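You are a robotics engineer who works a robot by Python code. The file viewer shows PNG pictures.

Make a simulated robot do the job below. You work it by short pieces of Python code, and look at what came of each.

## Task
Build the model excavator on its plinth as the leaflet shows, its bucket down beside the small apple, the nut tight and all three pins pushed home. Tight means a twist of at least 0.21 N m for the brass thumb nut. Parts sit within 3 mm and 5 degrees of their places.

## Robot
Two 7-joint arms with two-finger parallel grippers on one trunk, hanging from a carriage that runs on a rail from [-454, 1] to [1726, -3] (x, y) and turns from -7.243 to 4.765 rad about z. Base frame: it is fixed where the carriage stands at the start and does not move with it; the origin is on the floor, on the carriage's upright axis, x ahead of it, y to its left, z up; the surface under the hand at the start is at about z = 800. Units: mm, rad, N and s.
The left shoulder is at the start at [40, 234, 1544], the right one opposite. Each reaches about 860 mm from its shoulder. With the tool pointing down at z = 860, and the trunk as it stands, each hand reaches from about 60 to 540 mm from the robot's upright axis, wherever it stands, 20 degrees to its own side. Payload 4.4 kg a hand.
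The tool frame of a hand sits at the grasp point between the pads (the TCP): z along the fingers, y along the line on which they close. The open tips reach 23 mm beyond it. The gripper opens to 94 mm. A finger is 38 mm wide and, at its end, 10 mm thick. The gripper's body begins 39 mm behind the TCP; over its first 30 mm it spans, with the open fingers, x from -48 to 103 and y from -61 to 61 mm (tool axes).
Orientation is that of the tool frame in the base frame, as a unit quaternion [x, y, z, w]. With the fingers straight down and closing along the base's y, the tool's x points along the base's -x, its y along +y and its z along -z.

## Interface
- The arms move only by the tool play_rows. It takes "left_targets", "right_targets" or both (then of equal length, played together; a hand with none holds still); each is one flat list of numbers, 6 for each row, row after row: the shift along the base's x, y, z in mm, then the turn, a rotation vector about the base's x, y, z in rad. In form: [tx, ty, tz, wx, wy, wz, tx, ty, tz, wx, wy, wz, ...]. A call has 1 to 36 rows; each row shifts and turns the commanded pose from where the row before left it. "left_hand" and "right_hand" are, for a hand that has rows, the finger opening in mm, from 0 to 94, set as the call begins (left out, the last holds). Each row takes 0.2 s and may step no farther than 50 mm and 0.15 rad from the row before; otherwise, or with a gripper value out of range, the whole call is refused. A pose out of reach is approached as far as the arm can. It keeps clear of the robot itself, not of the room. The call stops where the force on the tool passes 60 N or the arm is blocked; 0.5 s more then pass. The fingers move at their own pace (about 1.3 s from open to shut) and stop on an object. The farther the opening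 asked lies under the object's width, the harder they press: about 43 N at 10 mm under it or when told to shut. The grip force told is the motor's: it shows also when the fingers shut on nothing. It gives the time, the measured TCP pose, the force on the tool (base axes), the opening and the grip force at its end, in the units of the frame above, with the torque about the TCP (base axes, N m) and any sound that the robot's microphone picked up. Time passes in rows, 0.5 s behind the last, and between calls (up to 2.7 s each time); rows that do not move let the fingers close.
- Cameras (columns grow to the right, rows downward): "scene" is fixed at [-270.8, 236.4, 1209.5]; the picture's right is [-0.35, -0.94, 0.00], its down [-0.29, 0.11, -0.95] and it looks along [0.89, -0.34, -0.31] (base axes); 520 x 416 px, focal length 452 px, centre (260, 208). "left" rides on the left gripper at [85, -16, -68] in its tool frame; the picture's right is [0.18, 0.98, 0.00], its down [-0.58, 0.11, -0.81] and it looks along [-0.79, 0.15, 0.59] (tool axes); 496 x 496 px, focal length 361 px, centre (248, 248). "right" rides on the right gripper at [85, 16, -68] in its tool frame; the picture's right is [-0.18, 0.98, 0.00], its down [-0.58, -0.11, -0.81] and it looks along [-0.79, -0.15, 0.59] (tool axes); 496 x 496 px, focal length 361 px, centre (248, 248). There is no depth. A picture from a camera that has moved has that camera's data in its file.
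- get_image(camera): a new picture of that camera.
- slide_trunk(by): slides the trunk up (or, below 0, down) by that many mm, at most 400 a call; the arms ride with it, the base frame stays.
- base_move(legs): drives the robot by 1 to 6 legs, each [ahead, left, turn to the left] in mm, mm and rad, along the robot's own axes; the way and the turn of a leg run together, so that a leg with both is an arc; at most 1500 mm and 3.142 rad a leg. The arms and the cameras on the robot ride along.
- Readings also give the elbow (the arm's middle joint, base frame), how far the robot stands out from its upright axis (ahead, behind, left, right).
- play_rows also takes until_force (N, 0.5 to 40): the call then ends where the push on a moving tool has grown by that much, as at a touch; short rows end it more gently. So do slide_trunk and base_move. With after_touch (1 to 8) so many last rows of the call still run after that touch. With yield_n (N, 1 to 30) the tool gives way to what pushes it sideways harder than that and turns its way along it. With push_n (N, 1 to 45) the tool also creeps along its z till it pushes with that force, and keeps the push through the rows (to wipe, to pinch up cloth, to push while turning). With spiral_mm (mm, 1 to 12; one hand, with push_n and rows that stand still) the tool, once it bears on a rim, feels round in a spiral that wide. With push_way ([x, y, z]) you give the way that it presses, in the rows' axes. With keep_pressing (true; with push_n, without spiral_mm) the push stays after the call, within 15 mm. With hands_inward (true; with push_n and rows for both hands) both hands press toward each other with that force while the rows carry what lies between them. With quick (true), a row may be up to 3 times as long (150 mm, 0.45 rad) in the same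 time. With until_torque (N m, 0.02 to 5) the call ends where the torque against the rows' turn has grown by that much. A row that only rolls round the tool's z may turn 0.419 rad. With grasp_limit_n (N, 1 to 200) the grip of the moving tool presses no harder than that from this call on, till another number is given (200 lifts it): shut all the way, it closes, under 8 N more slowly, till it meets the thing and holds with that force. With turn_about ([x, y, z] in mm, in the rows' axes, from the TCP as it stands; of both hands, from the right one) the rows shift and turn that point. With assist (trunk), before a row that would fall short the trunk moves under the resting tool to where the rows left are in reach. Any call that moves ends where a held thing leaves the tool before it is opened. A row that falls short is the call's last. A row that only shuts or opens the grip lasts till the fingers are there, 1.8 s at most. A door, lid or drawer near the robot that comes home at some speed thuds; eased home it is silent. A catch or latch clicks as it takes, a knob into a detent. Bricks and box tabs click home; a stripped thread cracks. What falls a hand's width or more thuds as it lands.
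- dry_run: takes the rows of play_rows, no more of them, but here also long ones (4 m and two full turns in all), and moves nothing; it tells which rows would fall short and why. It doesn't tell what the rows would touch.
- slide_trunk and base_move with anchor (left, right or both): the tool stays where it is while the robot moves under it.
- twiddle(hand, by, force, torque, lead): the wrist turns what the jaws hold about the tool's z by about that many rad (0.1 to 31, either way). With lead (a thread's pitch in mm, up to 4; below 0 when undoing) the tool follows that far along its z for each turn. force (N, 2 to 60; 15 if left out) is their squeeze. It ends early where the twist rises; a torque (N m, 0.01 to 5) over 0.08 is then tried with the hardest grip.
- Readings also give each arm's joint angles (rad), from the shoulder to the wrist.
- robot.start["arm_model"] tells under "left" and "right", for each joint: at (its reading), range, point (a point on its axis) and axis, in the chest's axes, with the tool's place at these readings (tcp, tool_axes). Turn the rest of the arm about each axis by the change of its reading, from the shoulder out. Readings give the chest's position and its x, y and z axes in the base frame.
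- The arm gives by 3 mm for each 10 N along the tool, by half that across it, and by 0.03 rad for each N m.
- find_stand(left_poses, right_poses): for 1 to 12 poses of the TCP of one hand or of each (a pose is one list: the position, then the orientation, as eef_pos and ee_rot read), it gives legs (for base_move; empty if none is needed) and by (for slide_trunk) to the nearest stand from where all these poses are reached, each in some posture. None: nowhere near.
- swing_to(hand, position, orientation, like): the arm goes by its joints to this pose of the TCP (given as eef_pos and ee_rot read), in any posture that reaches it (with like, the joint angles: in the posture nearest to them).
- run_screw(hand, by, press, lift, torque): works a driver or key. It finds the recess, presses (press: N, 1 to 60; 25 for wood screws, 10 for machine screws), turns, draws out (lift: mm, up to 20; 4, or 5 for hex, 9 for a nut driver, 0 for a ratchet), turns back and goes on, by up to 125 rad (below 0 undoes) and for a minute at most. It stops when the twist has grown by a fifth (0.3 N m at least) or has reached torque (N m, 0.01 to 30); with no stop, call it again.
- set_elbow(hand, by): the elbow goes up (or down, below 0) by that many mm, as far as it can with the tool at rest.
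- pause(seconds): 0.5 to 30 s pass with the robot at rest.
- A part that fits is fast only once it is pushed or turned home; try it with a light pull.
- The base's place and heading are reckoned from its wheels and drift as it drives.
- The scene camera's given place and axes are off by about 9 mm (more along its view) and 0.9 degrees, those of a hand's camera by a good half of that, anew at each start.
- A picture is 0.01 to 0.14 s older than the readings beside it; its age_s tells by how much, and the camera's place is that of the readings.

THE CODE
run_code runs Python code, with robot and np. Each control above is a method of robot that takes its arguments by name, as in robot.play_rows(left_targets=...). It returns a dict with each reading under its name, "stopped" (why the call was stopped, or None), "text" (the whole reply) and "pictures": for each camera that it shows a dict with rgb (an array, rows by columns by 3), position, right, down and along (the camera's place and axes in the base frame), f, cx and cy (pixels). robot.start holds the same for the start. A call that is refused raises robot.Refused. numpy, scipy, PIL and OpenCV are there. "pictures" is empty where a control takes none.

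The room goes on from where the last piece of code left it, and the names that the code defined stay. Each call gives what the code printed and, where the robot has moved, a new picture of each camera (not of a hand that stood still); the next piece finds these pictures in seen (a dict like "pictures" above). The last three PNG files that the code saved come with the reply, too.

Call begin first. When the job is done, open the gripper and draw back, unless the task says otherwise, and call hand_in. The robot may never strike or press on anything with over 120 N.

Request:
begin()

```text
The code runs in /workdir/runs/start0.
time: 0.0
left_eef_pos: [545.4, 177.6, 1161.8]
left_ee_rot: [0.0, 1.0, 0.0, 0.0]
left_force: [-0.4, -0.6, 0.3]
left_torque: [0.01, -0.01, -0.04]
left_grip_width: 94.3
left_gripper_force: 0.1
left_joint angles: [0.552, 0.237, -0.471, 1.506, 0.456, -1.899, 0.466]
left_elbow: [256.9, 305.5, 1243.6]
right_eef_pos: [479.6, -305.4, 1166.8]
right_ee_rot: [0.0, 1.0, 0.0, 0.0]
right_force: [0.0, -0.3, -0.5]
right_torque: [-0.02, 0.0, 0.0]
right_grip_width: 94.1
right_gripper_force: 0.0
right_joint angles: [0.309, 0.349, -0.141, 1.766, 0.415, -2.009, 0.218]
right_elbow: [175.8, -358.2, 1215.9]
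trunk travel left (down, up): [-681.0, 89.0]
robot x, y, heading: [-0.1, -3.1, 0.001]
stands out: [597.0, 94.0, 383.0, 427.0]
chest position: [-1.3, 1.1, 1544.2]
chest axes: [[1.0, 0.0, 0.0], [0.0, 1.0, 0.0], [0.0, 0.0, 1.0]]
at 0 s; pictures: scene, right, left
```

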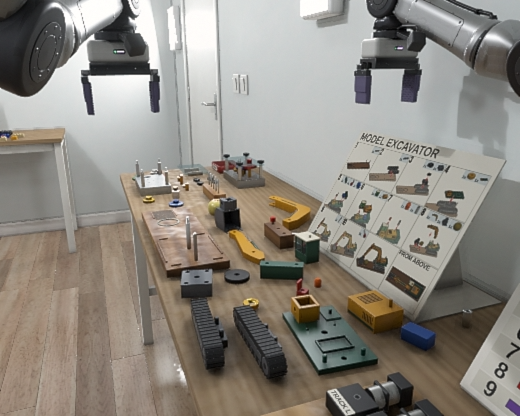

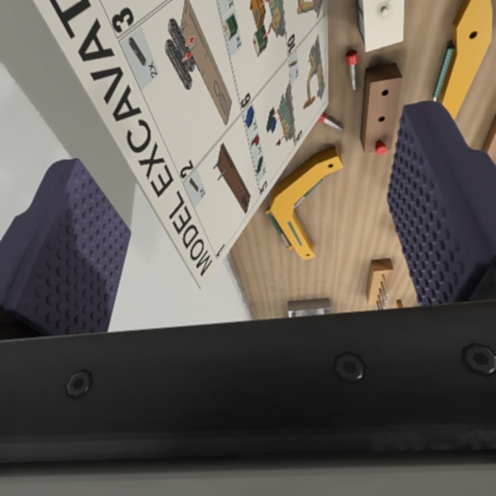

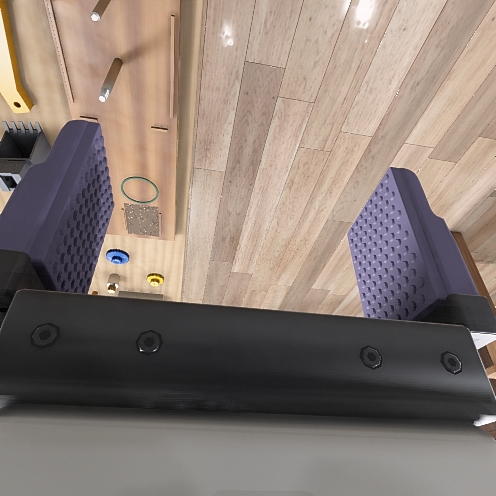

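```python
import numpy as np, cv2, os
from PIL import Image
print(robot.start.keys())
for k,v in robot.start.items():
    if k not in('pictures','text'): print(k, v)
for c,p in robot.start['pictures'].items():
    print(c,{k:(v if k!='rgb' else v.shape) for k,v in p.items()})
im=Image.fromarray(robot.start['pictures']['scene']['rgb'])
im.resize((1560,1248),Image.LANCZOS).save('scene0.png')
print([m for m in dir(robot) if not m.startswith('_')])
```

```text
dict_keys(['stopped', 'text', 'time', 'left_eef_pos', 'left_ee_rot', 'left_force', 'left_torque', 'left_grip_width', 'left_gripper_force', 'left_joint angles', 'left_elbow', 'right_eef_pos', 'right_ee_rot', 'right_force', 'right_torque', 'right_grip_width', 'right_gripper_force', 'right_joint angles', 'right_elbow', 'trunk travel left (down, up)', 'robot x, y, heading', 'stands out', 'chest position', 'chest axes', 'pictures', 'arm_model'])
stopped None
time 0.0
left_eef_pos [545.4, 177.6, 1161.8]
left_ee_rot [0.0, 1.0, 0.0, 0.0]
left_force [-0.4, -0.6, 0.3]
left_torque [0.01, -0.01, -0.04]
left_grip_width 94.3
left_gripper_force 0.1
left_joint angles [0.552, 0.237, -0.471, 1.506, 0.456, -1.899, 0.466]
left_elbow [256.9, 305.5, 1243.6]
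right_eef_pos [479.6, -305.4, 1166.8]
right_ee_rot [0.0, 1.0, 0.0, 0.0]
right_force [0.0, -0.3, -0.5]
right_torque [-0.02, 0.0, 0.0]
right_grip_width 94.1
right_gripper_force 0.0
right_joint angles [0.309, 0.349, -0.141, 1.766, 0.415, -2.009, 0.218]
right_elbow [175.8, -358.2, 1215.9]
trunk travel left (down, up) [-681.0, 89.0]
robot x, y, heading [-0.1, -3.1, 0.001]
stands out [597.0, 94.0, 383.0, 427.0]
chest position [-1.3, 1.1, 1544.2]
chest axes [[1.0, 0.0, 0.0], [0.0, 1.0, 0.0], [0.0, 0.0, 1.0]]
arm_model {'left': {'at': [0.551, 0.23667, -0.47211, 1.50657, 0.45501, -1.89805, 0.4667], 'range': [[-1.15192, 2.96706], [-0.40143, 2.56563], [-2.56563, 2.56563], [0.03491, 2.51327], [-2.86234, 2.86234], [-2.00713, 2.00713], [-3.00197, 3.00197]], 'point': [[40.0, 161.4, 0.0], [40.0, 234.3, 0.0], [97.2, 260.7, -93.0], [256.1, 308.4, -298.4], [358.4, 272.2, -291.5], [545.6, 177.9, -220.4], [545.6, 177.9, -275.4]], 'axis': [[0.0, -1.0, 0.0], [0.852, 0.0, 0.5235], [-0.5089, -0.2345, 0.8283], [-0.2781, -0.8658, -0.416], [-0.8456, 0.4261, -0.3215], [-0.45, -0.893, 0.0001], [0.0, 0.0001, 1.0]], 'slides': [False, False, False, False, False, False, False], 'tcp': [545.6, 177.9, -382.4], 'tool_axes': [[-1.0, 0.0001, 0.0], [0.0001, 1.0, -0.0001], [0.0, -0.0001, -1.0]]}, 'right': {'at': [0.30927, 0.34976, -0.14067, 1.76558, 0.41574, -2.00887, 0.21764], 'range': [[-1.15192, 2.96706], [-0.40143, 2.56563], [-2.56563, 2.56563], [0.03491, 2.51327], [-2.86234, 2.86234], [-2.00713, 2.00713], [-3.00197, 3.00197]], 'point': [[40.0, -161.4, 0.0], [40.0, -234.4, 0.0], [72.1, -272.8, -100.5], [177.1, -358.5, -327.1], [283.7, -347.9, -308.9], [479.5, -304.6, -215.0], [479.5, -304.6, -270.0]], 'axis': [[0.0, -1.0, 0.0], [-0.9525, 0.0, -0.3044], [0.286, -0.3426, -0.8949], [0.0303, -0.9302, 0.3658], [0.8842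, 0.1955, 0.4241], [0.2159, -0.9764, 0.0], [-0.0001, -0.0001, -1.0]], 'slides': [False, False, False, False, False, False, False], 'tcp': [479.4, -304.6, -377.0], 'tool_axes': [[-1.0, 0.0, 0.0001], [0.0, 1.0, -0.0001], [-0.0001, -0.0001, -1.0]]}}
scene {'position': array([-270.8,  236.4, 1209.5]), 'right': array([-0.3535, -0.9354,  0.    ]), 'down': array([-0.2902,  0.1097, -0.9506]), 'along': array([ 0.8893, -0.3361, -0.3103]), 'f': 452.4, 'cx': 260.0, 'cy': 208.0, 'age_s': 0.027, 'rgb': (416, 520, 3)}
right {'position': array([ 394.3, -289.1, 1235.8]), 'right': array([ 0.1839,  0.9829, -0.    ]), 'down': array([ 0.5813, -0.1088,  0.8064]), 'along': array([ 0.7926, -0.1484, -0.5913]), 'f': 361.0, 'cx': 248.0, 'cy': 248.0, 'age_s': 0.038, 'rgb': (496, 496, 3)}
left {'position': array([ 460.8,  164.1, 1230.9]), 'right': array([-0.1852,  0.9827, -0.001 ]), 'down': array([0.5818, 0.1104, 0.8058]), 'along': array([ 0.792 ,  0.1485, -0.5921]), 'f': 361.0, 'cx': 248.0, 'cy': 248.0, 'age_s': 0.03, 'rgb': (496, 496, 3)}
['Refused', 'start']
at 0 s; pictures: scene0.png
```

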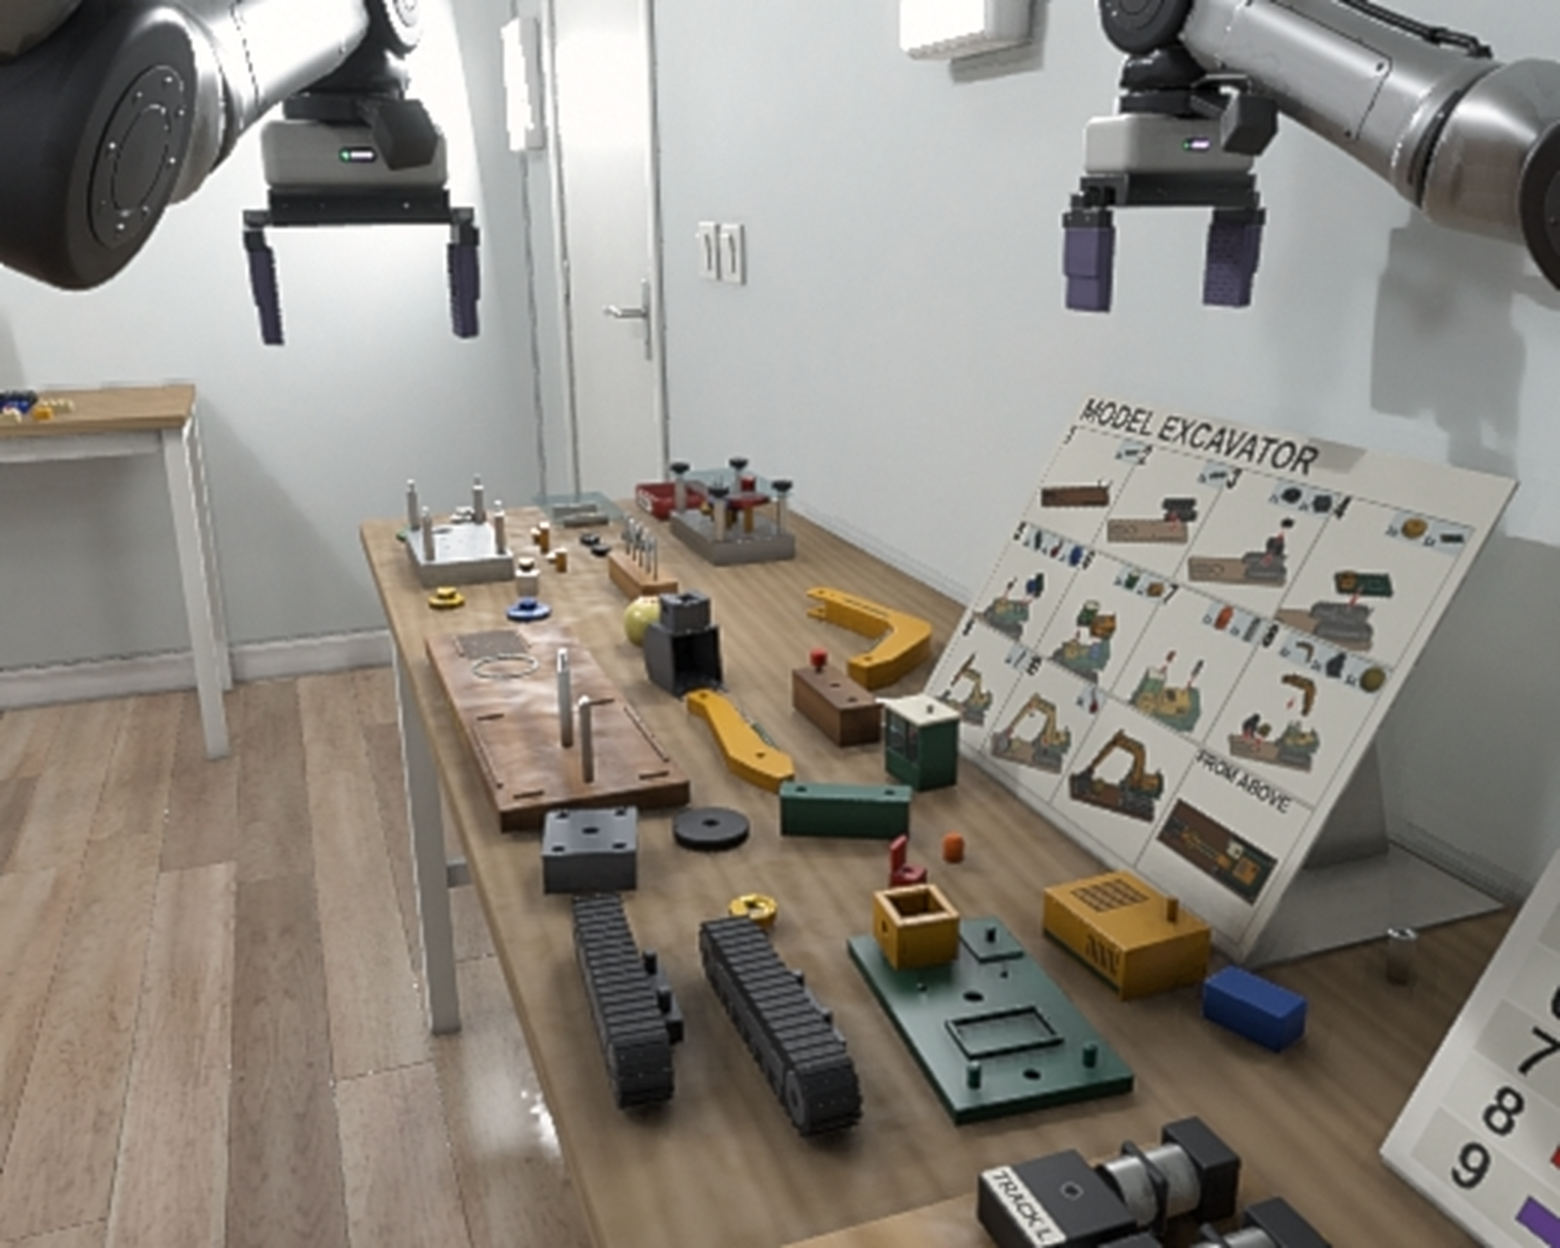

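```python
from scipy.spatial.transform import Rotation as Rot
np.set_printoptions(precision=3,suppress=True,linewidth=150)
S={'last':robot.start}
def ray(p,u,v):
    d=np.array(p['along'])+np.array(p['right'])*(u-p['cx'])/p['f']+np.array(p['down'])*(v-p['cy'])/p['f']
    return np.array(p['position'],float),d/np.linalg.norm(d)
def onz(p,u,v,z):
    o,d=ray(p,u,v); return o+d*(z-o[2])/d[2]
def proj(p,X):
    X=np.array(X,float)-p['position']
    z=X@p['along']
    return np.stack([p['cx']+p['f']*(X@p['right'])/z,p['cy']+p['f']*(X@p['down'])/z],-1)
sc=robot.start['pictures']['scene']
for n,(u,v,z) in dict(leafBL=(925,700,800),leafBR=(1240,965,800),plinthNL=(500,830,800),plinthNR=(690,805,800),plinthFL=(428,645,815),post1=(567,745,815),post2=(587,780,815),apple=(645,645,800),bucket=(685,690,800),boom=(890,650,810),stick=(740,745,810),pinblock=(835,720,800),cab=(920,780,800),green=(845,830,800),ring=(710,830,808),frame=(590,870,800),nut=(753,912,805),trackL=(620,1020,810),trackR=(775,1030,810),deck=(990,1020,808),hood=(1125,960,800),blue=(1255,1030,800),seat=(905,885,800),beacon=(953,858,800),exhaust=(1400,982,800),edge1=(365,525,800),edge2=(600,1240,800)).items():
    print(n,onz(sc,u/3,v/3,z))
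```

```text
leafBL [ 670.104 -247.853  800.   ]
leafBR [ 248.642 -230.098  800.   ]
plinthNL [556.318 122.473 800.   ]
plinthNR [548.097  -6.673 800.   ]
plinthFL [914.48  124.972 815.   ]
post1 [646.827  57.132 815.   ]
post2 [581.277  57.306 815.   ]
apple [888.334 -67.704 800.   ]
bucket [762.843 -68.307 800.   ]
boom [ 769.07 -261.97  810.  ]
stick [612.889 -65.717 810.   ]
pinblock [ 655.98  -160.852  800.   ]
cab [ 529.022 -173.506  800.   ]
green [475.371 -91.723 800.   ]
ring [491.85   -3.134 808.   ]
frame [481.153  79.197 800.   ]
nut [388.662   3.969 805.   ]
trackL [304.524 104.64  810.   ]
trackR [269.19   34.968 810.   ]
deck [241.562 -70.245 808.   ]
hood [ 275.258 -173.912  800.   ]
blue [ 196.613 -197.885  800.   ]
seat [394.334 -96.739 800.   ]
beacon [ 415.049 -140.478  800.   ]
exhaust [ 204.548 -299.682  800.   ]
edge1 [1460.201  137.698  800.   ]
edge2 [173.323 146.826 800.   ]
at 0 s; pictures: none, as the robot has not moved
```

```python
import pickle, math
R0=np.diag([-1.,1,-1])
def Rz(a): return Rot.from_euler('z',a,degrees=True).as_matrix()
def Ry(a): return Rot.from_euler('y',a,degrees=True).as_matrix()
def Rx(a): return Rot.from_euler('x',a,degrees=True).as_matrix()
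def ori(yaw=0,tilt=0,roll=0): return Rz(yaw)@Ry(-tilt)@Rx(roll)@R0
def upd(r):
    if 'left_eef_pos' in r or 'right_eef_pos' in r:
        d=dict(S['last']); d.update(r); S['last']=d
    return r
def pose(h):
    r=S['last']; return np.array(r[h+'_eef_pos'],float),Rot.from_quat(r[h+'_ee_rot']).as_matrix()
def mkrows(p0,Ra,p1,Rb,step=40,rstep=0.13,n=None):
    dp=np.array(p1,float)-p0; w=Rot.from_matrix(Rb@Ra.T).as_rotvec()
    if n is None: n=max(1,int(math.ceil(max(np.linalg.norm(dp)/step,np.linalg.norm(w)/rstep))))
    return [list(np.r_[dp/n,w/n]) for i in range(n)]
def flat(rows): return [float(x) for r in rows for x in r]
def brief(h,r=None):
    r=r or S['last']
    p,R=pose(h)
    z=R[:,2]; 
    print(h,'p',p,'yaw %.1f'%np.degrees(np.arctan2(-R[0,1],R[1,1])),'z',z,'F',r.get(h+'_force'),'T',r.get(h+'_torque'),'w',r.get(h+'_grip_width'),'gf',r.get(h+'_gripper_force'),'| stop:',r.get('stopped'), {k:v for k,v in r.items() if 'sound' in k or 'heard' in k} or '')
def play(h,rows,op=None,quiet=False,**kw):
    a={h+'_targets':flat(rows)}
    if op is not None: a[h+'_hand']=float(op)
    r=robot.play_rows(**a,**kw); upd(r)
    if not quiet or r['stopped']: brief(h,r)
    return r
def goto(h,p,R=None,op=None,step=40,rstep=0.13,quiet=False,**kw):
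    p0,Ra=pose(h)
    if R is None: R=Ra
    rows=mkrows(p0,Ra,p,R,step,rstep)
    while rows:
        r=play(h,rows[:36],op,quiet,**kw); rows=rows[36:]
        if r['stopped']: break
    return r
def dry(h,p,R):
    p0,Ra=pose(h); r=robot.dry_run(**{h+'_targets':flat(mkrows(p0,Ra,p,R))}); print(r['text']); return r
CAMPOS={'left':np.array([85,-16,-68.]),'right':np.array([85,16,-68.])}
PICS=[]
def snap(h,name=None):
    r=robot.get_image(camera=h); upd(r); p=dict(r['pictures'][h]); p['cam']=h
    if h!='scene':
        p['tp'],p['tR']=pose(h); p['w']=S['last'][h+'_grip_width']
    p['id']=len(PICS); p['name']=name; PICS.append(p); return p
def show(p,fn,scale=2,box=None,rot=False):
    im=Image.fromarray(p['rgb'])
    if box: im=im.crop(box)
    im=im.resize((int(im.width*scale),int(im.height*scale)),Image.BICUBIC)
    if rot: im=im.rotate(180)
    im.save(fn)
r=robot.get_image(camera='left'); print(r.keys()); print(r['text'])
dry('right',[330,-330,1230],ori())
dry('left',[460,20,1100],ori(-90,10))
```

```text
dict_keys(['stopped', 'text', 'taken', 'pictures'])
taken
every row is in reach
every row is in reach
at 0 s; pictures: scene
```

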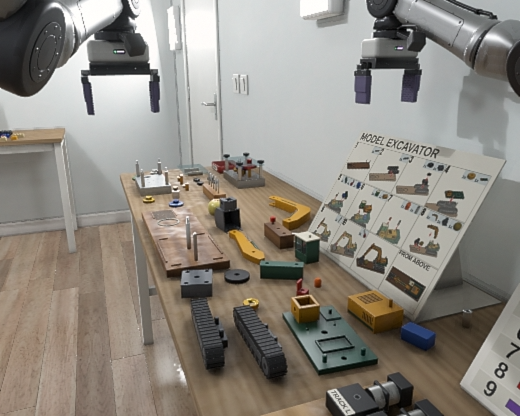

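```python
r=goto('right',[330,-330,1230],ori())
r=goto('left',[460,-20,1080],ori(-90,15))
print(r['text'])
p=snap('left'); show(p,'a.png',2.5,rot=True)
```

```text
right p [ 457.5 -304.5 1176.1] yaw -0.2 z [ 0.002  0.004 -1.   ] F [0.1, 0.0, -0.8] T [-0.03, 0.01, 0.01] w 94.1 gf 0.1 | stop: stopped in row 3 (right hand): the arm was blocked (forearm on something outside); the commanded pose is now the measured one 
left p [ 460.6  -20.3 1080.7] yaw -90.0 z [-0.004 -0.254 -0.967] F [0.0, 0.1, 1.3] T [-0.05, 0.02, -0.04] w 94.3 gf 0.0 | stop: None 
time: 4.5
left_eef_pos: [460.6, -20.3, 1080.7]
left_ee_rot: [0.701, 0.701, -0.092, 0.089]
left_force: [0.0, 0.1, 1.3]
left_torque: [-0.05, 0.02, -0.04]
left_grip_width: 94.3
left_gripper_force: 0.0
left_joint angles: [0.541, 0.155, -0.953, 1.464, 0.686, -1.47, -0.663]
left_elbow: [245.2, 267.4, 1234.0]
right_eef_pos: [457.6, -304.4, 1176.3]
right_ee_rot: [0.001, 1.0, 0.002, 0.001]
right_force: [-0.3, -1.2, -0.1]
right_torque: [0.02, 0.0, -0.01]
right_grip_width: 94.1
right_gripper_force: 0.1
right_joint angles: [0.278, 0.436, -0.19, 1.857, 0.525, -2.012, 0.321]
right_elbow: [163.2, -386.8, 1220.9]
left joints allow a turn about the tool's z of: [2.618, -2.094]
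the right forearm leant on something, up to 15 N
trunk travel left (down, up): [-681.0, 89.0]
robot x, y, heading: [-0.1, -3.1, 0.001]
stands out: [521.0, 94.0, 346.0, 460.0]
chest position: [-0.4, 0.5, 1543.9]
chest axes: [[1.0, 0.0, -0.0004], [0.0, 1.0, 0.0013], [0.0004, -0.0013, 1.0]]
stops so far: 1
at 5 s; pictures: scene, right, left, a.png
```

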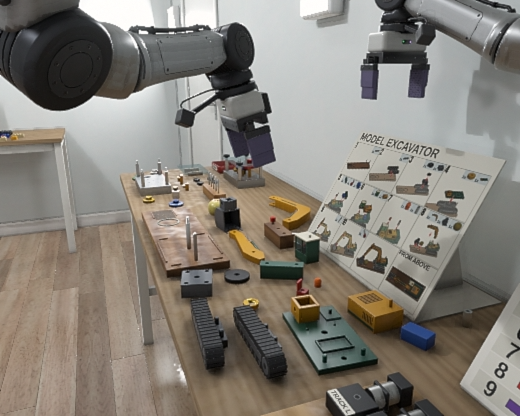

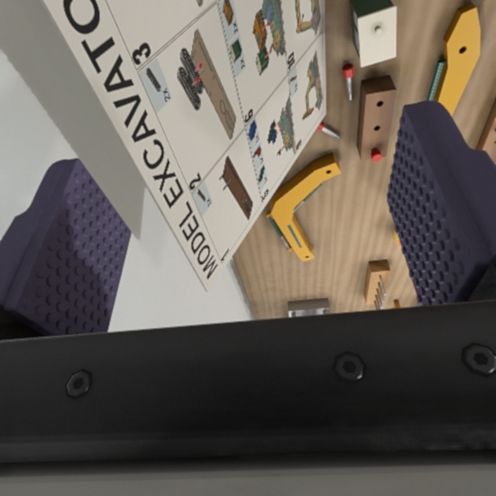

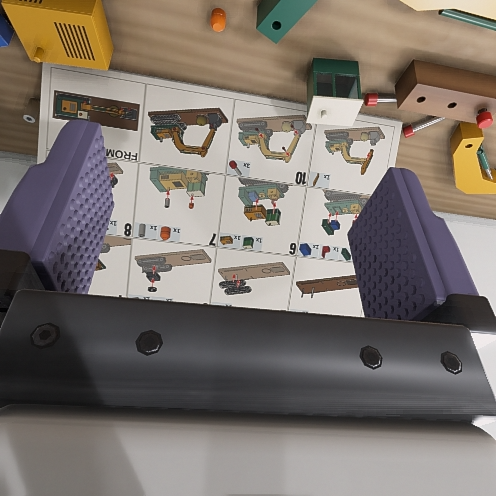

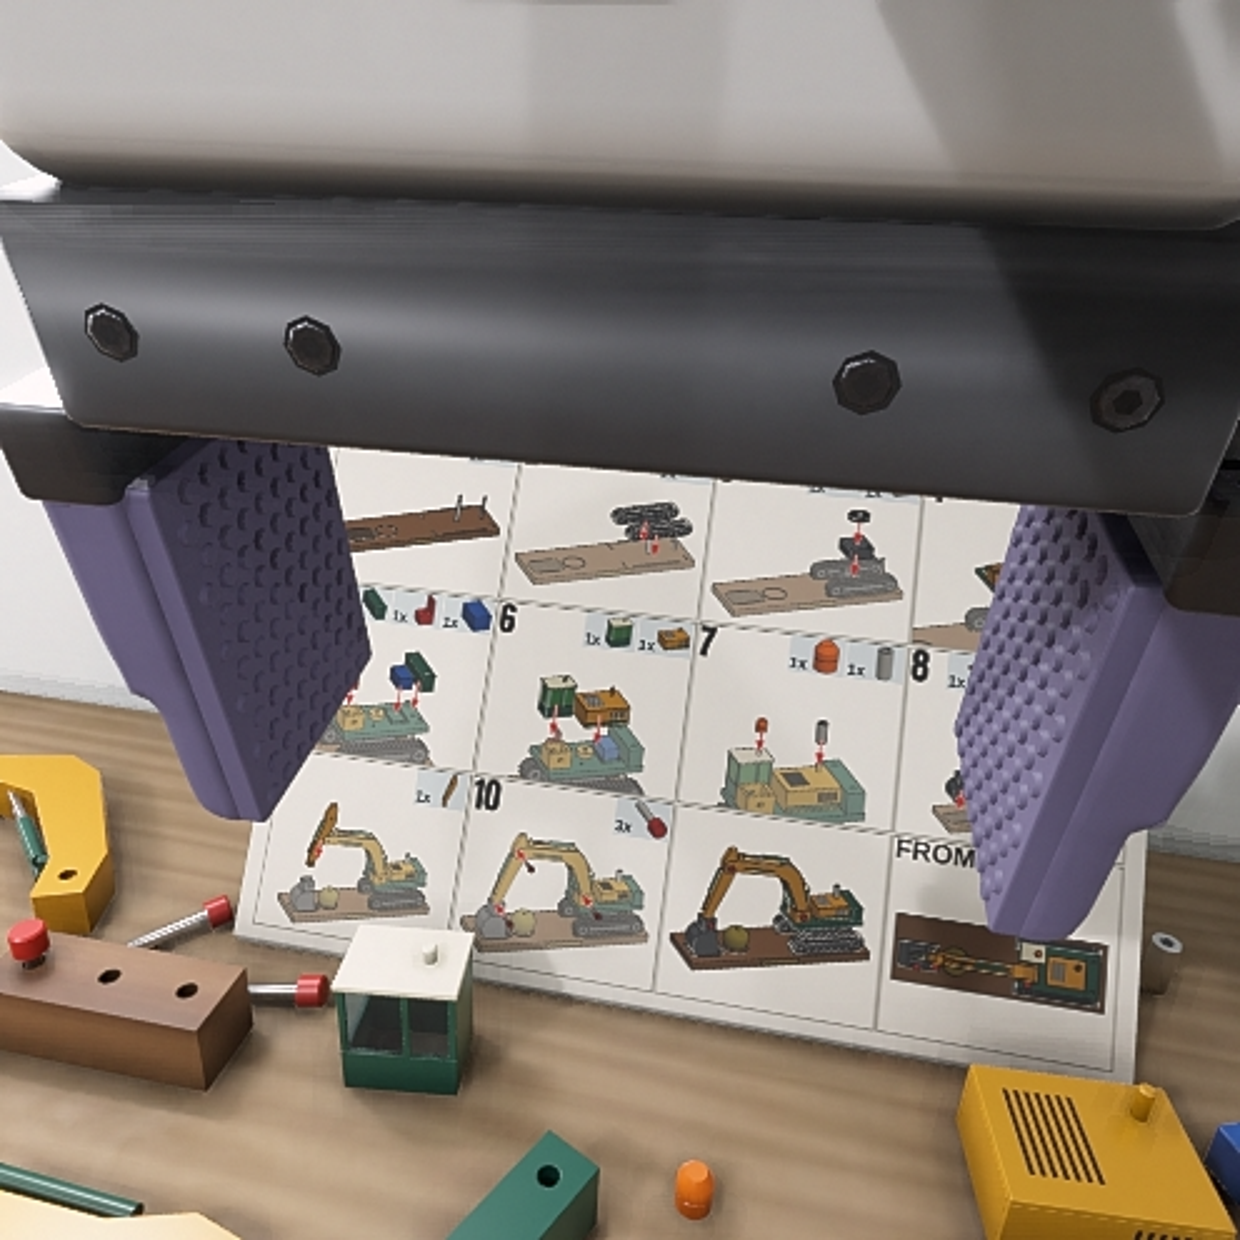

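```python
r=goto('right',[490,-280,1170],ori(),step=15)
print(r['right_elbow'],r['stands out'])
r=robot.set_elbow(hand='right',by=-30); upd(r); print(r['text'])
```

```text
right p [ 466.4 -293.6 1171.3] yaw 0.1 z [-0.006  0.02  -1.   ] F [-0.4, -0.1, -0.4] T [0.0, 0.0, -0.04] w 94.1 gf 0.0 | stop: stopped in row 3 (right hand): the arm was blocked; the commanded pose is now the measured one 
[167.7, -380.3, 1222.5] [522.0, 94.0, 345.0, 453.0]
time: 6.7
left_eef_pos: [461.1, -22.7, 1081.9]
left_ee_rot: [0.701, 0.701, -0.093, 0.089]
left_force: [-0.5, 0.3, 0.2]
left_torque: [0.04, 0.0, 0.02]
left_grip_width: 94.3
left_gripper_force: 0.1
left_joint angles: [0.541, 0.155, -0.953, 1.463, 0.684, -1.468, -0.663]
left_elbow: [247.8, 269.3, 1234.3]
right_eef_pos: [466.2, -293.1, 1171.2]
right_ee_rot: [-0.001, 1.0, 0.01, -0.003]
right_force: [0.1, -0.6, -1.2]
right_torque: [0.01, -0.02, 0.02]
right_grip_width: 94.1
right_gripper_force: 0.1
right_joint angles: [0.297, 0.414, -0.216, 1.82, 0.525, -1.997, 0.33]
right_elbow: [167.7, -380.3, 1222.5]
right hand out of reach, approached as far as the arm can: row 1
trunk travel left (down, up): [-681.0, 89.0]
robot x, y, heading: [-0.1, -3.1, 0.001]
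stands out: [522.0, 94.0, 345.0, 453.0]
chest position: [-0.0, -0.5, 1544.4]
chest axes: [[1.0, 0.0, 0.0], [0.0, 1.0, 0.0], [0.0, 0.0, 1.0]]
hardest press of base, trunk or arm so far: 59 N
stops so far: 2
at 7 s; hardest press of base, trunk or arm so far: 59 N; pictures: scene, right
```

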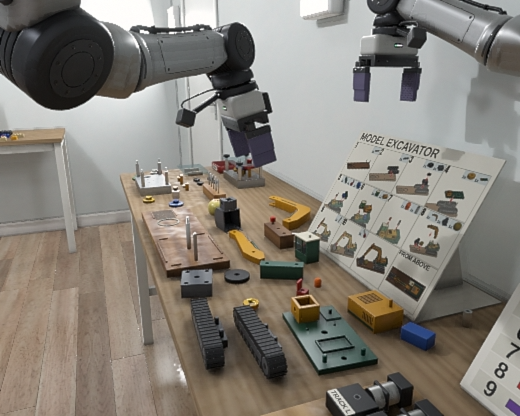

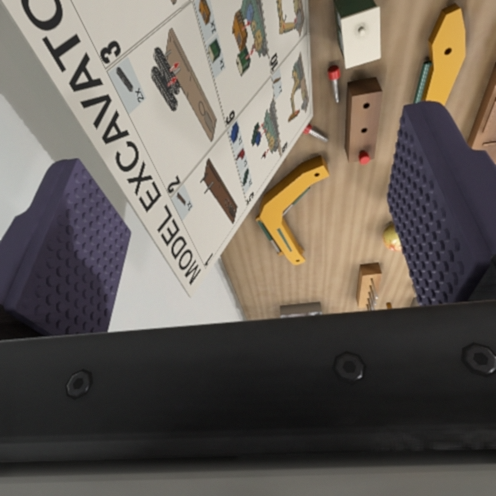

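```python
AM=robot.start['arm_model']
def fk(h,q,full=False):
    m=AM[h]; Rm=np.eye(3); t=np.zeros(3); pts=[]; axs=[]
    for i in range(7):
        a=np.array(m['axis'][i]); a=a/np.linalg.norm(a); c=np.array(m['point'][i])
        pts.append(Rm@c+t); axs.append(Rm@a)
        Ri=Rot.from_rotvec(a*(q[i]-m['at'][i])).as_matrix()
        t=t+Rm@(c-Ri@c); Rm=Rm@Ri
    p=Rm@np.array(m['tcp'])+t; R=Rm@np.array(m['tool_axes']).T
    return (p,R,np.array(pts),np.array(axs)) if full else (p,R)
def chest():
    r=S['last']; return np.array(r['chest position']),np.array(r['chest axes']).T
def fkw(h,q):
    c,C=chest(); p,R,pts,ax=fk(h,q,True); return c+C@p,C@R,c+pts@C.T
for h in('left','right'):
    p,R,pts=fkw(h,S['last'][h+'_joint angles']); print(p,pose(h)[0]); print(pts)
for q in ([0,0,0,0.04,0,0,0],[0.3,0.0,0,2.2,0,-1.0,0],[0.0,0.05,0,2.0,0,-1.2,0],[0.3,0.1,0,1.9,0,-1.2,0],[0.3,0.1,-0.2,1.9,0.2,-1.4,0.2]):
    p,R,pts=fkw('right',q); print(q,'\n',p,R[:,2],'\n',pts[3],pts[5])
```

```text
[ 460.928  -22.492 1081.53 ] [ 461.1  -22.7 1081.9]
[[  40.     160.9   1544.4  ]
 [  40.     233.8   1544.4  ]
 [  97.189  251.205 1449.298]
 [ 248.155  266.536 1233.225]
 [ 325.885  192.363 1216.499]
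 [ 461.545   18.818 1238.173]
 [ 461.334    4.796 1184.991]]
[ 465.779 -292.647 1170.471] [ 466.2 -293.1 1171.2]
[[  40.    -161.9   1544.4  ]
 [  40.    -234.9   1544.4  ]
 [  70.079 -279.994 1446.079]
 [ 170.405 -379.298 1222.941]
 [ 275.791 -359.898 1240.954]
 [ 466.986 -295.822 1332.436]
 [ 466.609 -294.744 1277.447]]
[0, 0, 0, 0.04, 0, 0, 0] 
 [  59.523 -234.816  681.609] [ 0.04  -0.    -0.999] 
 [  71.348 -234.811 1169.956] [  53.111 -234.822  843.482]
[0.3, 0.0, 0, 2.2, 0, -1.0, 0] 
 [ 562.043 -234.849 1426.458] [ 0.998 -0.    -0.071] 
 [ 180.603 -234.811 1195.944] [ 400.453 -234.857 1437.984]
[0.0, 0.05, 0, 2.0, 0, -1.2, 0] 
 [ 496.49  -253.849 1164.523] [ 0.717 -0.035 -0.696] 
 [  71.348 -253.526 1170.419] [ 380.325 -248.219 1277.296]
[0.3, 0.1, 0, 1.9, 0, -1.2, 0] 
 [ 597.822 -277.043 1276.63 ] [ 0.84  -0.076 -0.537] 
 [ 180.053 -272.194 1197.722] [ 461.722 -264.684 1363.625]
[0.3, 0.1, -0.2, 1.9, 0.2, -1.4, 0.2] 
 [ 565.092 -163.391 1238.554] [ 0.667  0.199 -0.718] 
 [ 179.641 -265.998 1196.945] [ 457.121 -195.599 1354.953]
at 7 s; hardest press of base, trunk or arm so far: 59 N; pictures: none, as the robot has not moved
```

```python
def swingq(h,q):
    p,R,pts=fkw(h,q)
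    r=robot.swing_to(hand=h,position=[float(x) for x in p],orientation=[float(x) for x in Rot.from_matrix(R).as_quat()],like=[float(x) for x in q]); upd(r); brief(h,r); return r
r=swingq('right',[0.35,0.08,-0.05,2.05,0.05,-1.15,0.1])
print(r['text'])
```

```text
right p [ 481.2 -287.7 1183.6] yaw -1.1 z [ 0.07  -0.027 -0.997] F [0.2, -0.1, -0.9] T [0.06, 0.02, 0.03] w 94.1 gf 0.2 | stop: stopped (right hand): the arm was blocked; the commanded pose is now the measured one 
time: 7.8
left_eef_pos: [460.4, -21.9, 1080.8]
left_ee_rot: [0.701, 0.701, -0.093, 0.089]
left_force: [0.2, -0.9, 0.1]
left_torque: [0.0, 0.01, 0.0]
left_grip_width: 94.3
left_gripper_force: 0.1
left_joint angles: [0.541, 0.155, -0.953, 1.464, 0.684, -1.47, -0.663]
left_elbow: [247.8, 269.3, 1234.3]
right_eef_pos: [481.2, -287.7, 1183.6]
right_ee_rot: [0.009, 0.999, -0.013, 0.035]
right_force: [0.2, -0.1, -0.9]
right_torque: [0.06, 0.02, 0.03]
right_grip_width: 94.1
right_gripper_force: 0.2
right_joint angles: [0.339, 0.436, -0.271, 1.831, 0.497, -1.957, 0.382]
right_elbow: [181.2, -386.0, 1228.9]
the right forearm leant on something, up to 20 N
trunk travel left (down, up): [-681.0, 89.0]
robot x, y, heading: [-0.1, -3.1, 0.001]
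stands out: [527.0, 94.0, 345.0, 460.0]
chest position: [-0.1, -0.3, 1543.8]
chest axes: [[1.0, 0.0, -0.0001], [0.0, 1.0, 0.0003], [0.0001, -0.0003, 1.0]]
hardest press of base, trunk or arm so far: 59 N
stops so far: 3
stopped (right hand): the arm was blocked; the commanded pose is now the measured one
at 8 s; hardest press of base, trunk or arm so far: 59 N; pictures: scene, right
```

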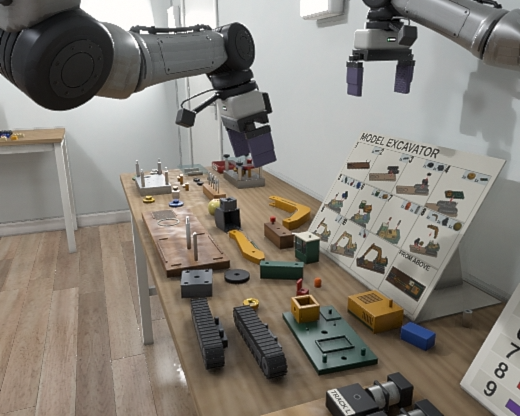

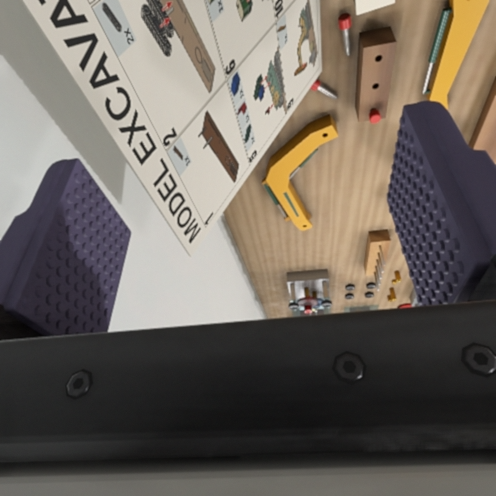

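```python
r=robot.base_move(legs=[[0,0,0.7]]); upd(r); print(r['text'])
```

```text
time: 10.2
left_eef_pos: [366.2, 282.1, 1082.4]
left_ee_rot: [0.415, 0.9, -0.056, 0.116]
left_force: [0.0, 0.6, -0.2]
left_torque: [0.01, 0.02, -0.02]
left_grip_width: 94.3
left_gripper_force: 0.1
left_joint angles: [0.541, 0.155, -0.953, 1.464, 0.684, -1.468, -0.663]
left_elbow: [15.5, 358.6, 1233.9]
right_eef_pos: [554.9, 92.0, 1183.1]
right_ee_rot: [-0.337, 0.941, 0.0, 0.036]
right_force: [-1.0, -0.5, 0.3]
right_torque: [0.01, 0.02, 0.02]
right_grip_width: 94.1
right_gripper_force: 0.0
right_joint angles: [0.339, 0.436, -0.271, 1.831, 0.497, -1.957, 0.382]
right_elbow: [387.1, -174.1, 1230.6]
trunk travel left (down, up): [-681.0, 89.0]
robot x, y, heading: [-0.2, -2.7, 0.702]
stands out: [528.0, 94.0, 345.0, 461.0]
chest position: [0.1, -0.6, 1543.8]
chest axes: [[0.762, 0.6476, 0.0], [-0.6476, 0.762, 0.0], [0.0, 0.0, 1.0]]
hardest press of base, trunk or arm so far: 59 N
stops so far: 3
at 10 s; hardest press of base, trunk or arm so far: 59 N; pictures: scene, right, left
```

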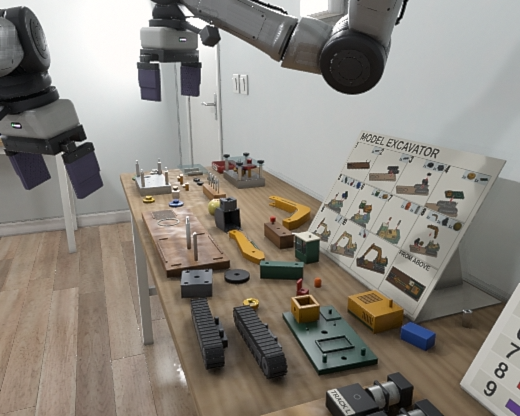

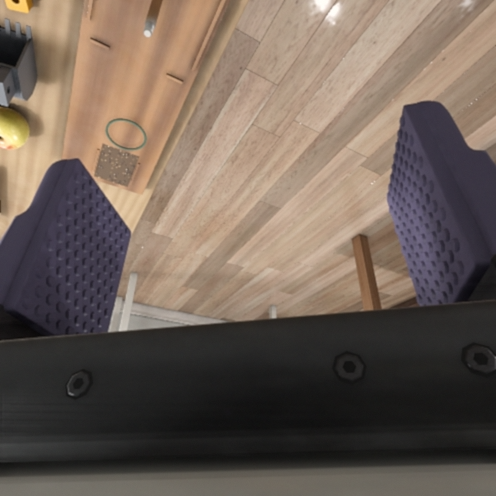

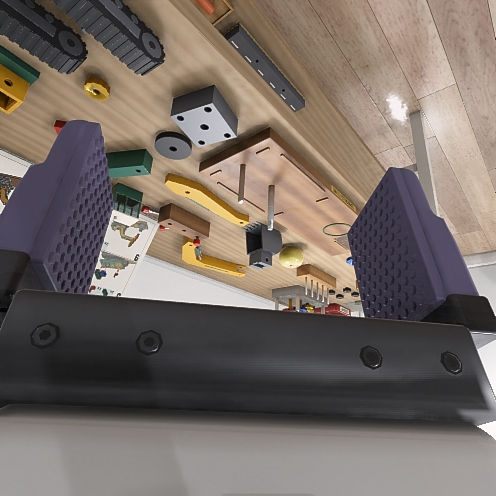

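```python
def arm(h):
    r=S['last']; print(h,'q',r[h+'_joint angles'],'elbow',r[h+'_elbow'],'out',r['stands out'],'base',r['robot x, y, heading'],'chest',r['chest position'])
qp=[0.35,0.08,-0.05,2.05,0.05,-1.15,0.1]
p,R,pts=fkw('right',qp); print(p,R[:,2])
p0,Ra=pose('right')
dry('right',p,R)
rows=mkrows(p0,Ra,p,R,n=12)
for k in range(3):
    r=play('right',rows[4*k:4*k+4]); arm('right')
    if r['stopped'] or r['stands out'][3]>540: break
```

```text
[ 603.007  207.09  1369.119] [ 0.699  0.64  -0.32 ]
every row is in reach
right p [ 571.7  131.9 1246.2] yaw 39.6 z [ 0.342  0.286 -0.895] F [0.0, 0.5, -0.3] T [0.03, 0.0, -0.01] w 94.1 gf 0.0 | stop: None 
right q [0.363, 0.471, -0.297, 1.981, 0.417, -1.719, 0.452] elbow [397.9, -176.7, 1239.8] out [549.0, 94.0, 345.0, 473.0] base [-0.2, -2.8, 0.702] chest [0.1, -0.6, 1544.2]
right p [ 586.3  170.5 1307.4] yaw 40.7 z [ 0.559  0.502 -0.659] F [-0.9, -0.8, 0.0] T [0.02, -0.02, 0.0] w 94.1 gf 0.1 | stop: None 
right q [0.379, 0.442, -0.298, 2.059, 0.251, -1.457, 0.466] elbow [399.1, -168.3, 1235.8] out [587.0, 94.0, 345.0, 461.0] base [-0.2, -2.8, 0.702] chest [-0.0, -0.6, 1544.2]
right p [ 602.9  208.2 1371.4] yaw 41.8 z [ 0.698  0.64  -0.321] F [-1.0, 0.2, -0.5] T [-0.01, -0.03, 0.01] w 94.1 gf 0.0 | stop: None 
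right q [0.408, 0.384, -0.3, 2.049, 0.058, -1.136, 0.485] elbow [394.8, -143.1, 1234.9] out [624.0, 94.0, 345.0, 439.0] base [-0.2, -2.8, 0.702] chest [0.1, -0.7, 1544.2]
at 14 s; hardest press of base, trunk or arm so far: 59 N; pictures: scene, right
```

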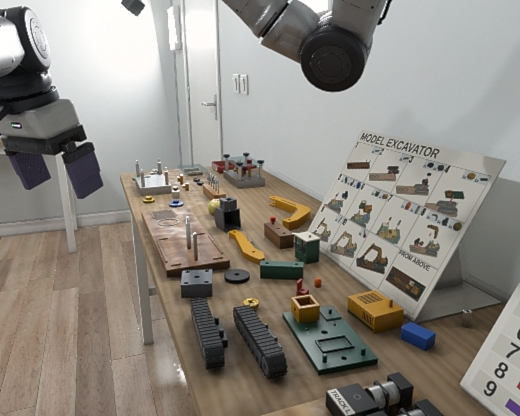

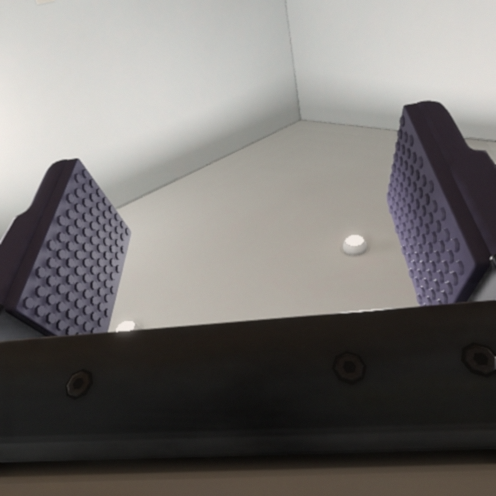

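```python
r=robot.set_elbow(hand='right',by=-35); upd(r); brief('right',r); arm('right'); print(r['text'][-400:])
```

```text
right p [ 603.   207.8 1371.1] yaw 41.8 z [ 0.698  0.64  -0.321] F [-0.2, 0.4, 0.1] T [0.0, -0.03, 0.03] w 94.1 gf 0.1 | stop: None 
right q [0.354, 0.098, -0.065, 2.049, 0.052, -1.155, 0.124] elbow [323.9, -75.3, 1206.1] out [623.0, 94.0, 345.0, 324.0] base [-0.2, -2.8, 0.702] chest [0.4, 0.0, 1543.6]
0.354, 0.098, -0.065, 2.049, 0.052, -1.155, 0.124]
right_elbow: [323.9, -75.3, 1206.1]
trunk travel left (down, up): [-681.0, 89.0]
robot x, y, heading: [-0.2, -2.8, 0.702]
stands out: [623.0, 94.0, 345.0, 324.0]
chest position: [0.4, 0.0, 1543.6]
chest axes: [[0.7618, 0.6478, 0.0], [-0.6478, 0.7618, -0.0002], [-0.0001, 0.0002, 1.0]]
hardest press of base, trunk or arm so far: 59 N
stops so far: 3
at 15 s; hardest press of base, trunk or arm so far: 59 N; pictures: scene
```

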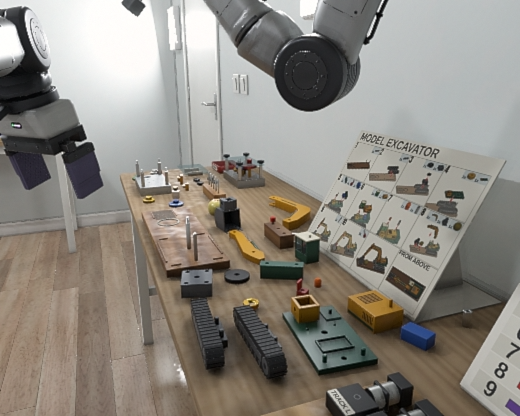

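```python
r=robot.base_move(legs=[[0,0,-0.702]]); upd(r); brief('left',r); arm('left'); arm('right')
def campose(h,c,R):
    return np.array(c,float)-R@CAMPOS[h]
R=ori(-90,25)
tp=campose('left',[470,0,1080],R); print(tp)
dry('left',tp,R)
r=goto('left',tp,R); arm('left'); arm('right')
p=snap('left'); show(p,'a.png',2.5,rot=True)
```

```text
left p [ 461.3  -25.1 1081.1] yaw -90.4 z [-0.008 -0.257 -0.966] F [-0.3, -0.3, -0.6] T [0.01, 0.0, 0.0] w 94.3 gf 0.1 | stop: None 
left q [0.541, 0.155, -0.953, 1.464, 0.684, -1.47, -0.663] elbow [249.5, 263.0, 1234.2] out [623.0, 94.0, 345.0, 324.0] base [2.7, -0.7, -0.006] chest [0.3, 0.2, 1543.6]
right q [0.354, 0.099, -0.066, 2.049, 0.051, -1.155, 0.126] elbow [197.0, -272.5, 1203.1] out [623.0, 94.0, 345.0, 324.0] base [2.7, -0.7, -0.006] chest [0.3, 0.2, 1543.6]
[ 486.    -105.774 1054.294]
every row is in reach
left p [ 484.6 -103.7 1053.4] yaw -90.0 z [ 0.003 -0.42  -0.908] F [-0.7, -0.1, 0.0] T [0.02, -0.01, 0.01] w 94.3 gf 0.0 | stop: None 
left q [0.571, -0.028, -0.929, 1.152, 0.731, -1.222, -0.785] elbow [258.3, 197.5, 1238.9] out [623.0, 94.0, 302.0, 324.0] base [2.7, -0.7, -0.008] chest [0.3, 0.3, 1543.6]
right q [0.356, 0.099, -0.066, 2.049, 0.051, -1.155, 0.126] elbow [197.0, -272.5, 1203.1] out [623.0, 94.0, 302.0, 324.0] base [2.7, -0.7, -0.008] chest [0.3, 0.3, 1543.6]
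at 19 s; hardest press of base, trunk or arm so far: 59 N; pictures: scene, right, left, a.png
```

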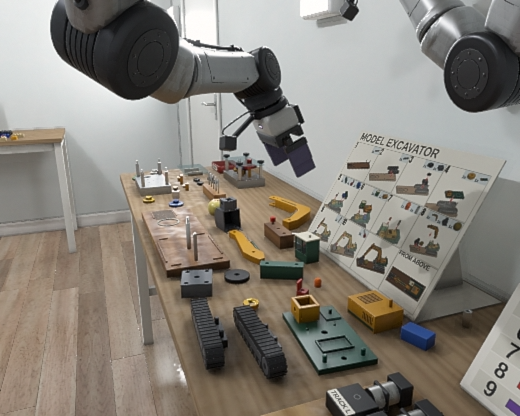

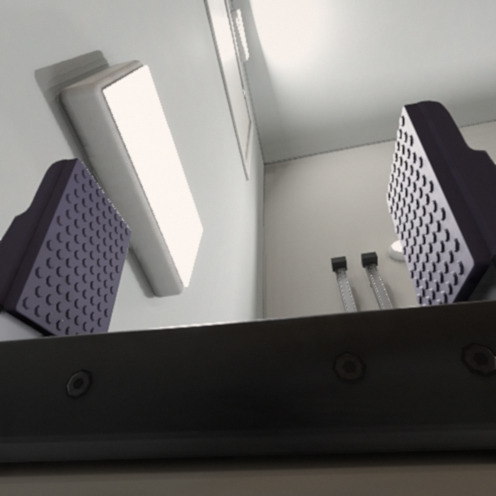

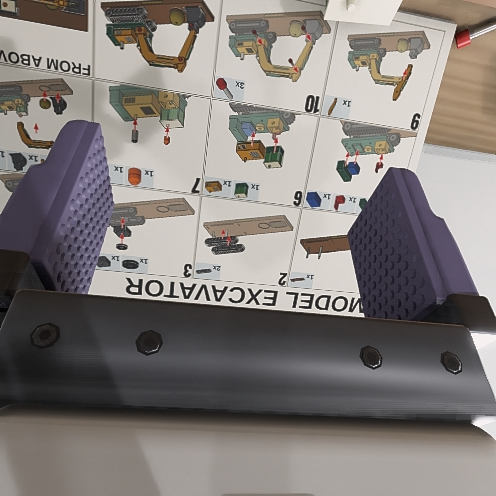

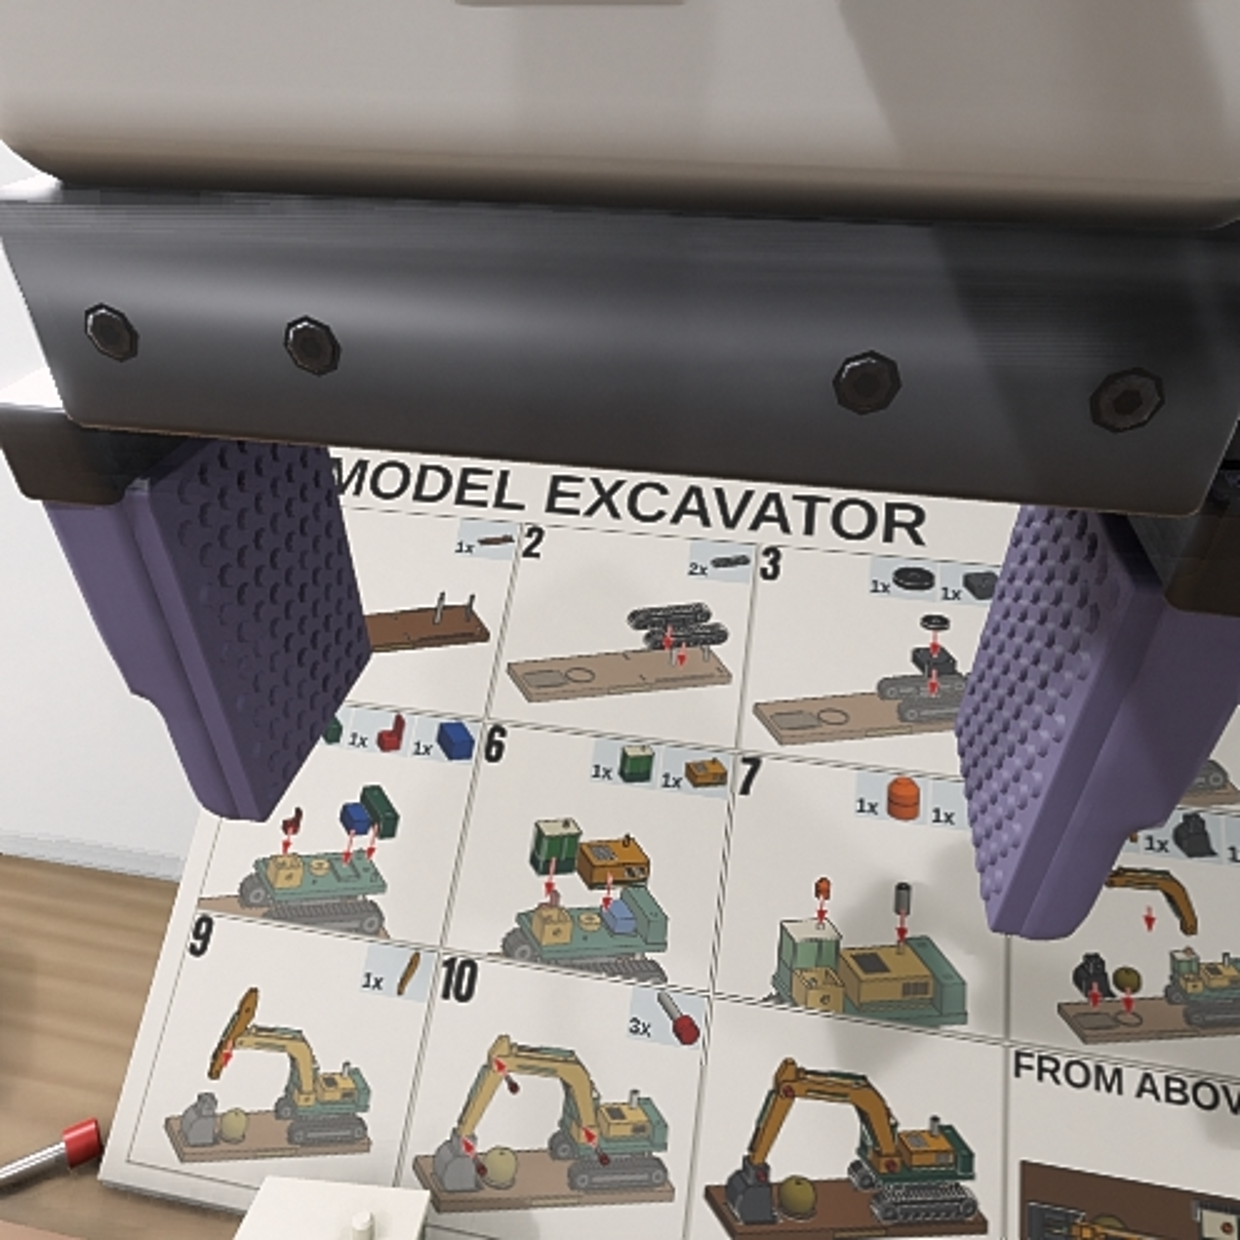

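```python
def tri(obs):
    A=np.zeros((3,3)); b=np.zeros(3)
    for p,u,v in obs:
        o,d=ray(p,u,v); M=np.eye(3)-np.outer(d,d); A+=M; b+=M@o
    X=np.linalg.solve(A,b)
    return X,[float(np.linalg.norm(proj(p,X)-[u,v]).round(1)) for p,u,v in obs]
un=lambda x,y:(496-x/2.5,496-y/2.5)
G=[]
for a,b,c in [((677,800),(710,995),(1165,690)),((702,622),(738,752),(1215,575)),((475,775),(440,953),(1035,645)),((893,832),(1008,1045),(1200,745))]:
    X,e=tri([(PICS[0],*un(*a)),(PICS[1],*un(*b))]); print(X,e,proj(sc,X)*3); G.append(X)
```

```text
[ 470.391 -277.296  896.239] [0.2, 0.3] [1099.212  662.48 ]
[ 469.473 -319.841  968.826] [0.5, 0.6] [1161.54   554.569]
[ 594.044 -354.312  843.546] [0.1, 0.1] [1089.839  664.29 ]
[ 373.492 -276.331  896.641] [0.3, 0.5] [1185.772  711.298]
at 19 s; hardest press of base, trunk or arm so far: 59 N; pictures: none, as the robot has not moved
```

```python
pr=seen['right']
o,d=ray(pr,355,262); print('rail end',o+d*(1850-o[0])/d[0])
for uv in [(60,92),(140,62),(185,292),(155,295)]:
    o,d=ray(pr,*uv); print('lamp',[o+d*(yy-o[1])/d[1] for yy in(-460,-400)])
goto('left',[450,50,1100],ori(-90,15))
r=robot.base_move(legs=[[0,0,0.7]]); upd(r)
qp=[1.0,0.08,-0.05,1.8,0.05,-1.0,0.1]
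p,R,pts=fkw('right',qp); print(p,R[:,2],pts[3],pts[5])
dry('right',p,R)
```

```text
rail end [1850.      -6.171 2395.275]
lamp [array([ 919.281, -460.   , 1351.457]), array([ 814.846, -400.   , 1341.933])]
lamp [array([1215.234, -460.   , 1362.152]), array([1037.118, -400.   , 1349.964])]
lamp [array([1017.549, -460.   , 1742.966]), array([ 888.649, -400.   , 1635.97 ])]
lamp [array([ 913.014, -460.   , 1653.906]), array([ 810.139, -400.   , 1569.083])]
left p [ 452.4   48.1 1101. ] yaw -90.1 z [ 0.001 -0.262 -0.965] F [-0.3, -0.6, -0.9] T [-0.01, -0.02, 0.01] w 94.3 gf 0.1 | stop: None 
[ 668.008  241.733 1699.267] [0.737 0.638 0.223] [ 453.539   34.423 1368.129] [ 548.606  138.351 1663.224]
every row is in reach
at 23 s; hardest press of base, trunk or arm so far: 59 N; pictures: scene, right, left
```

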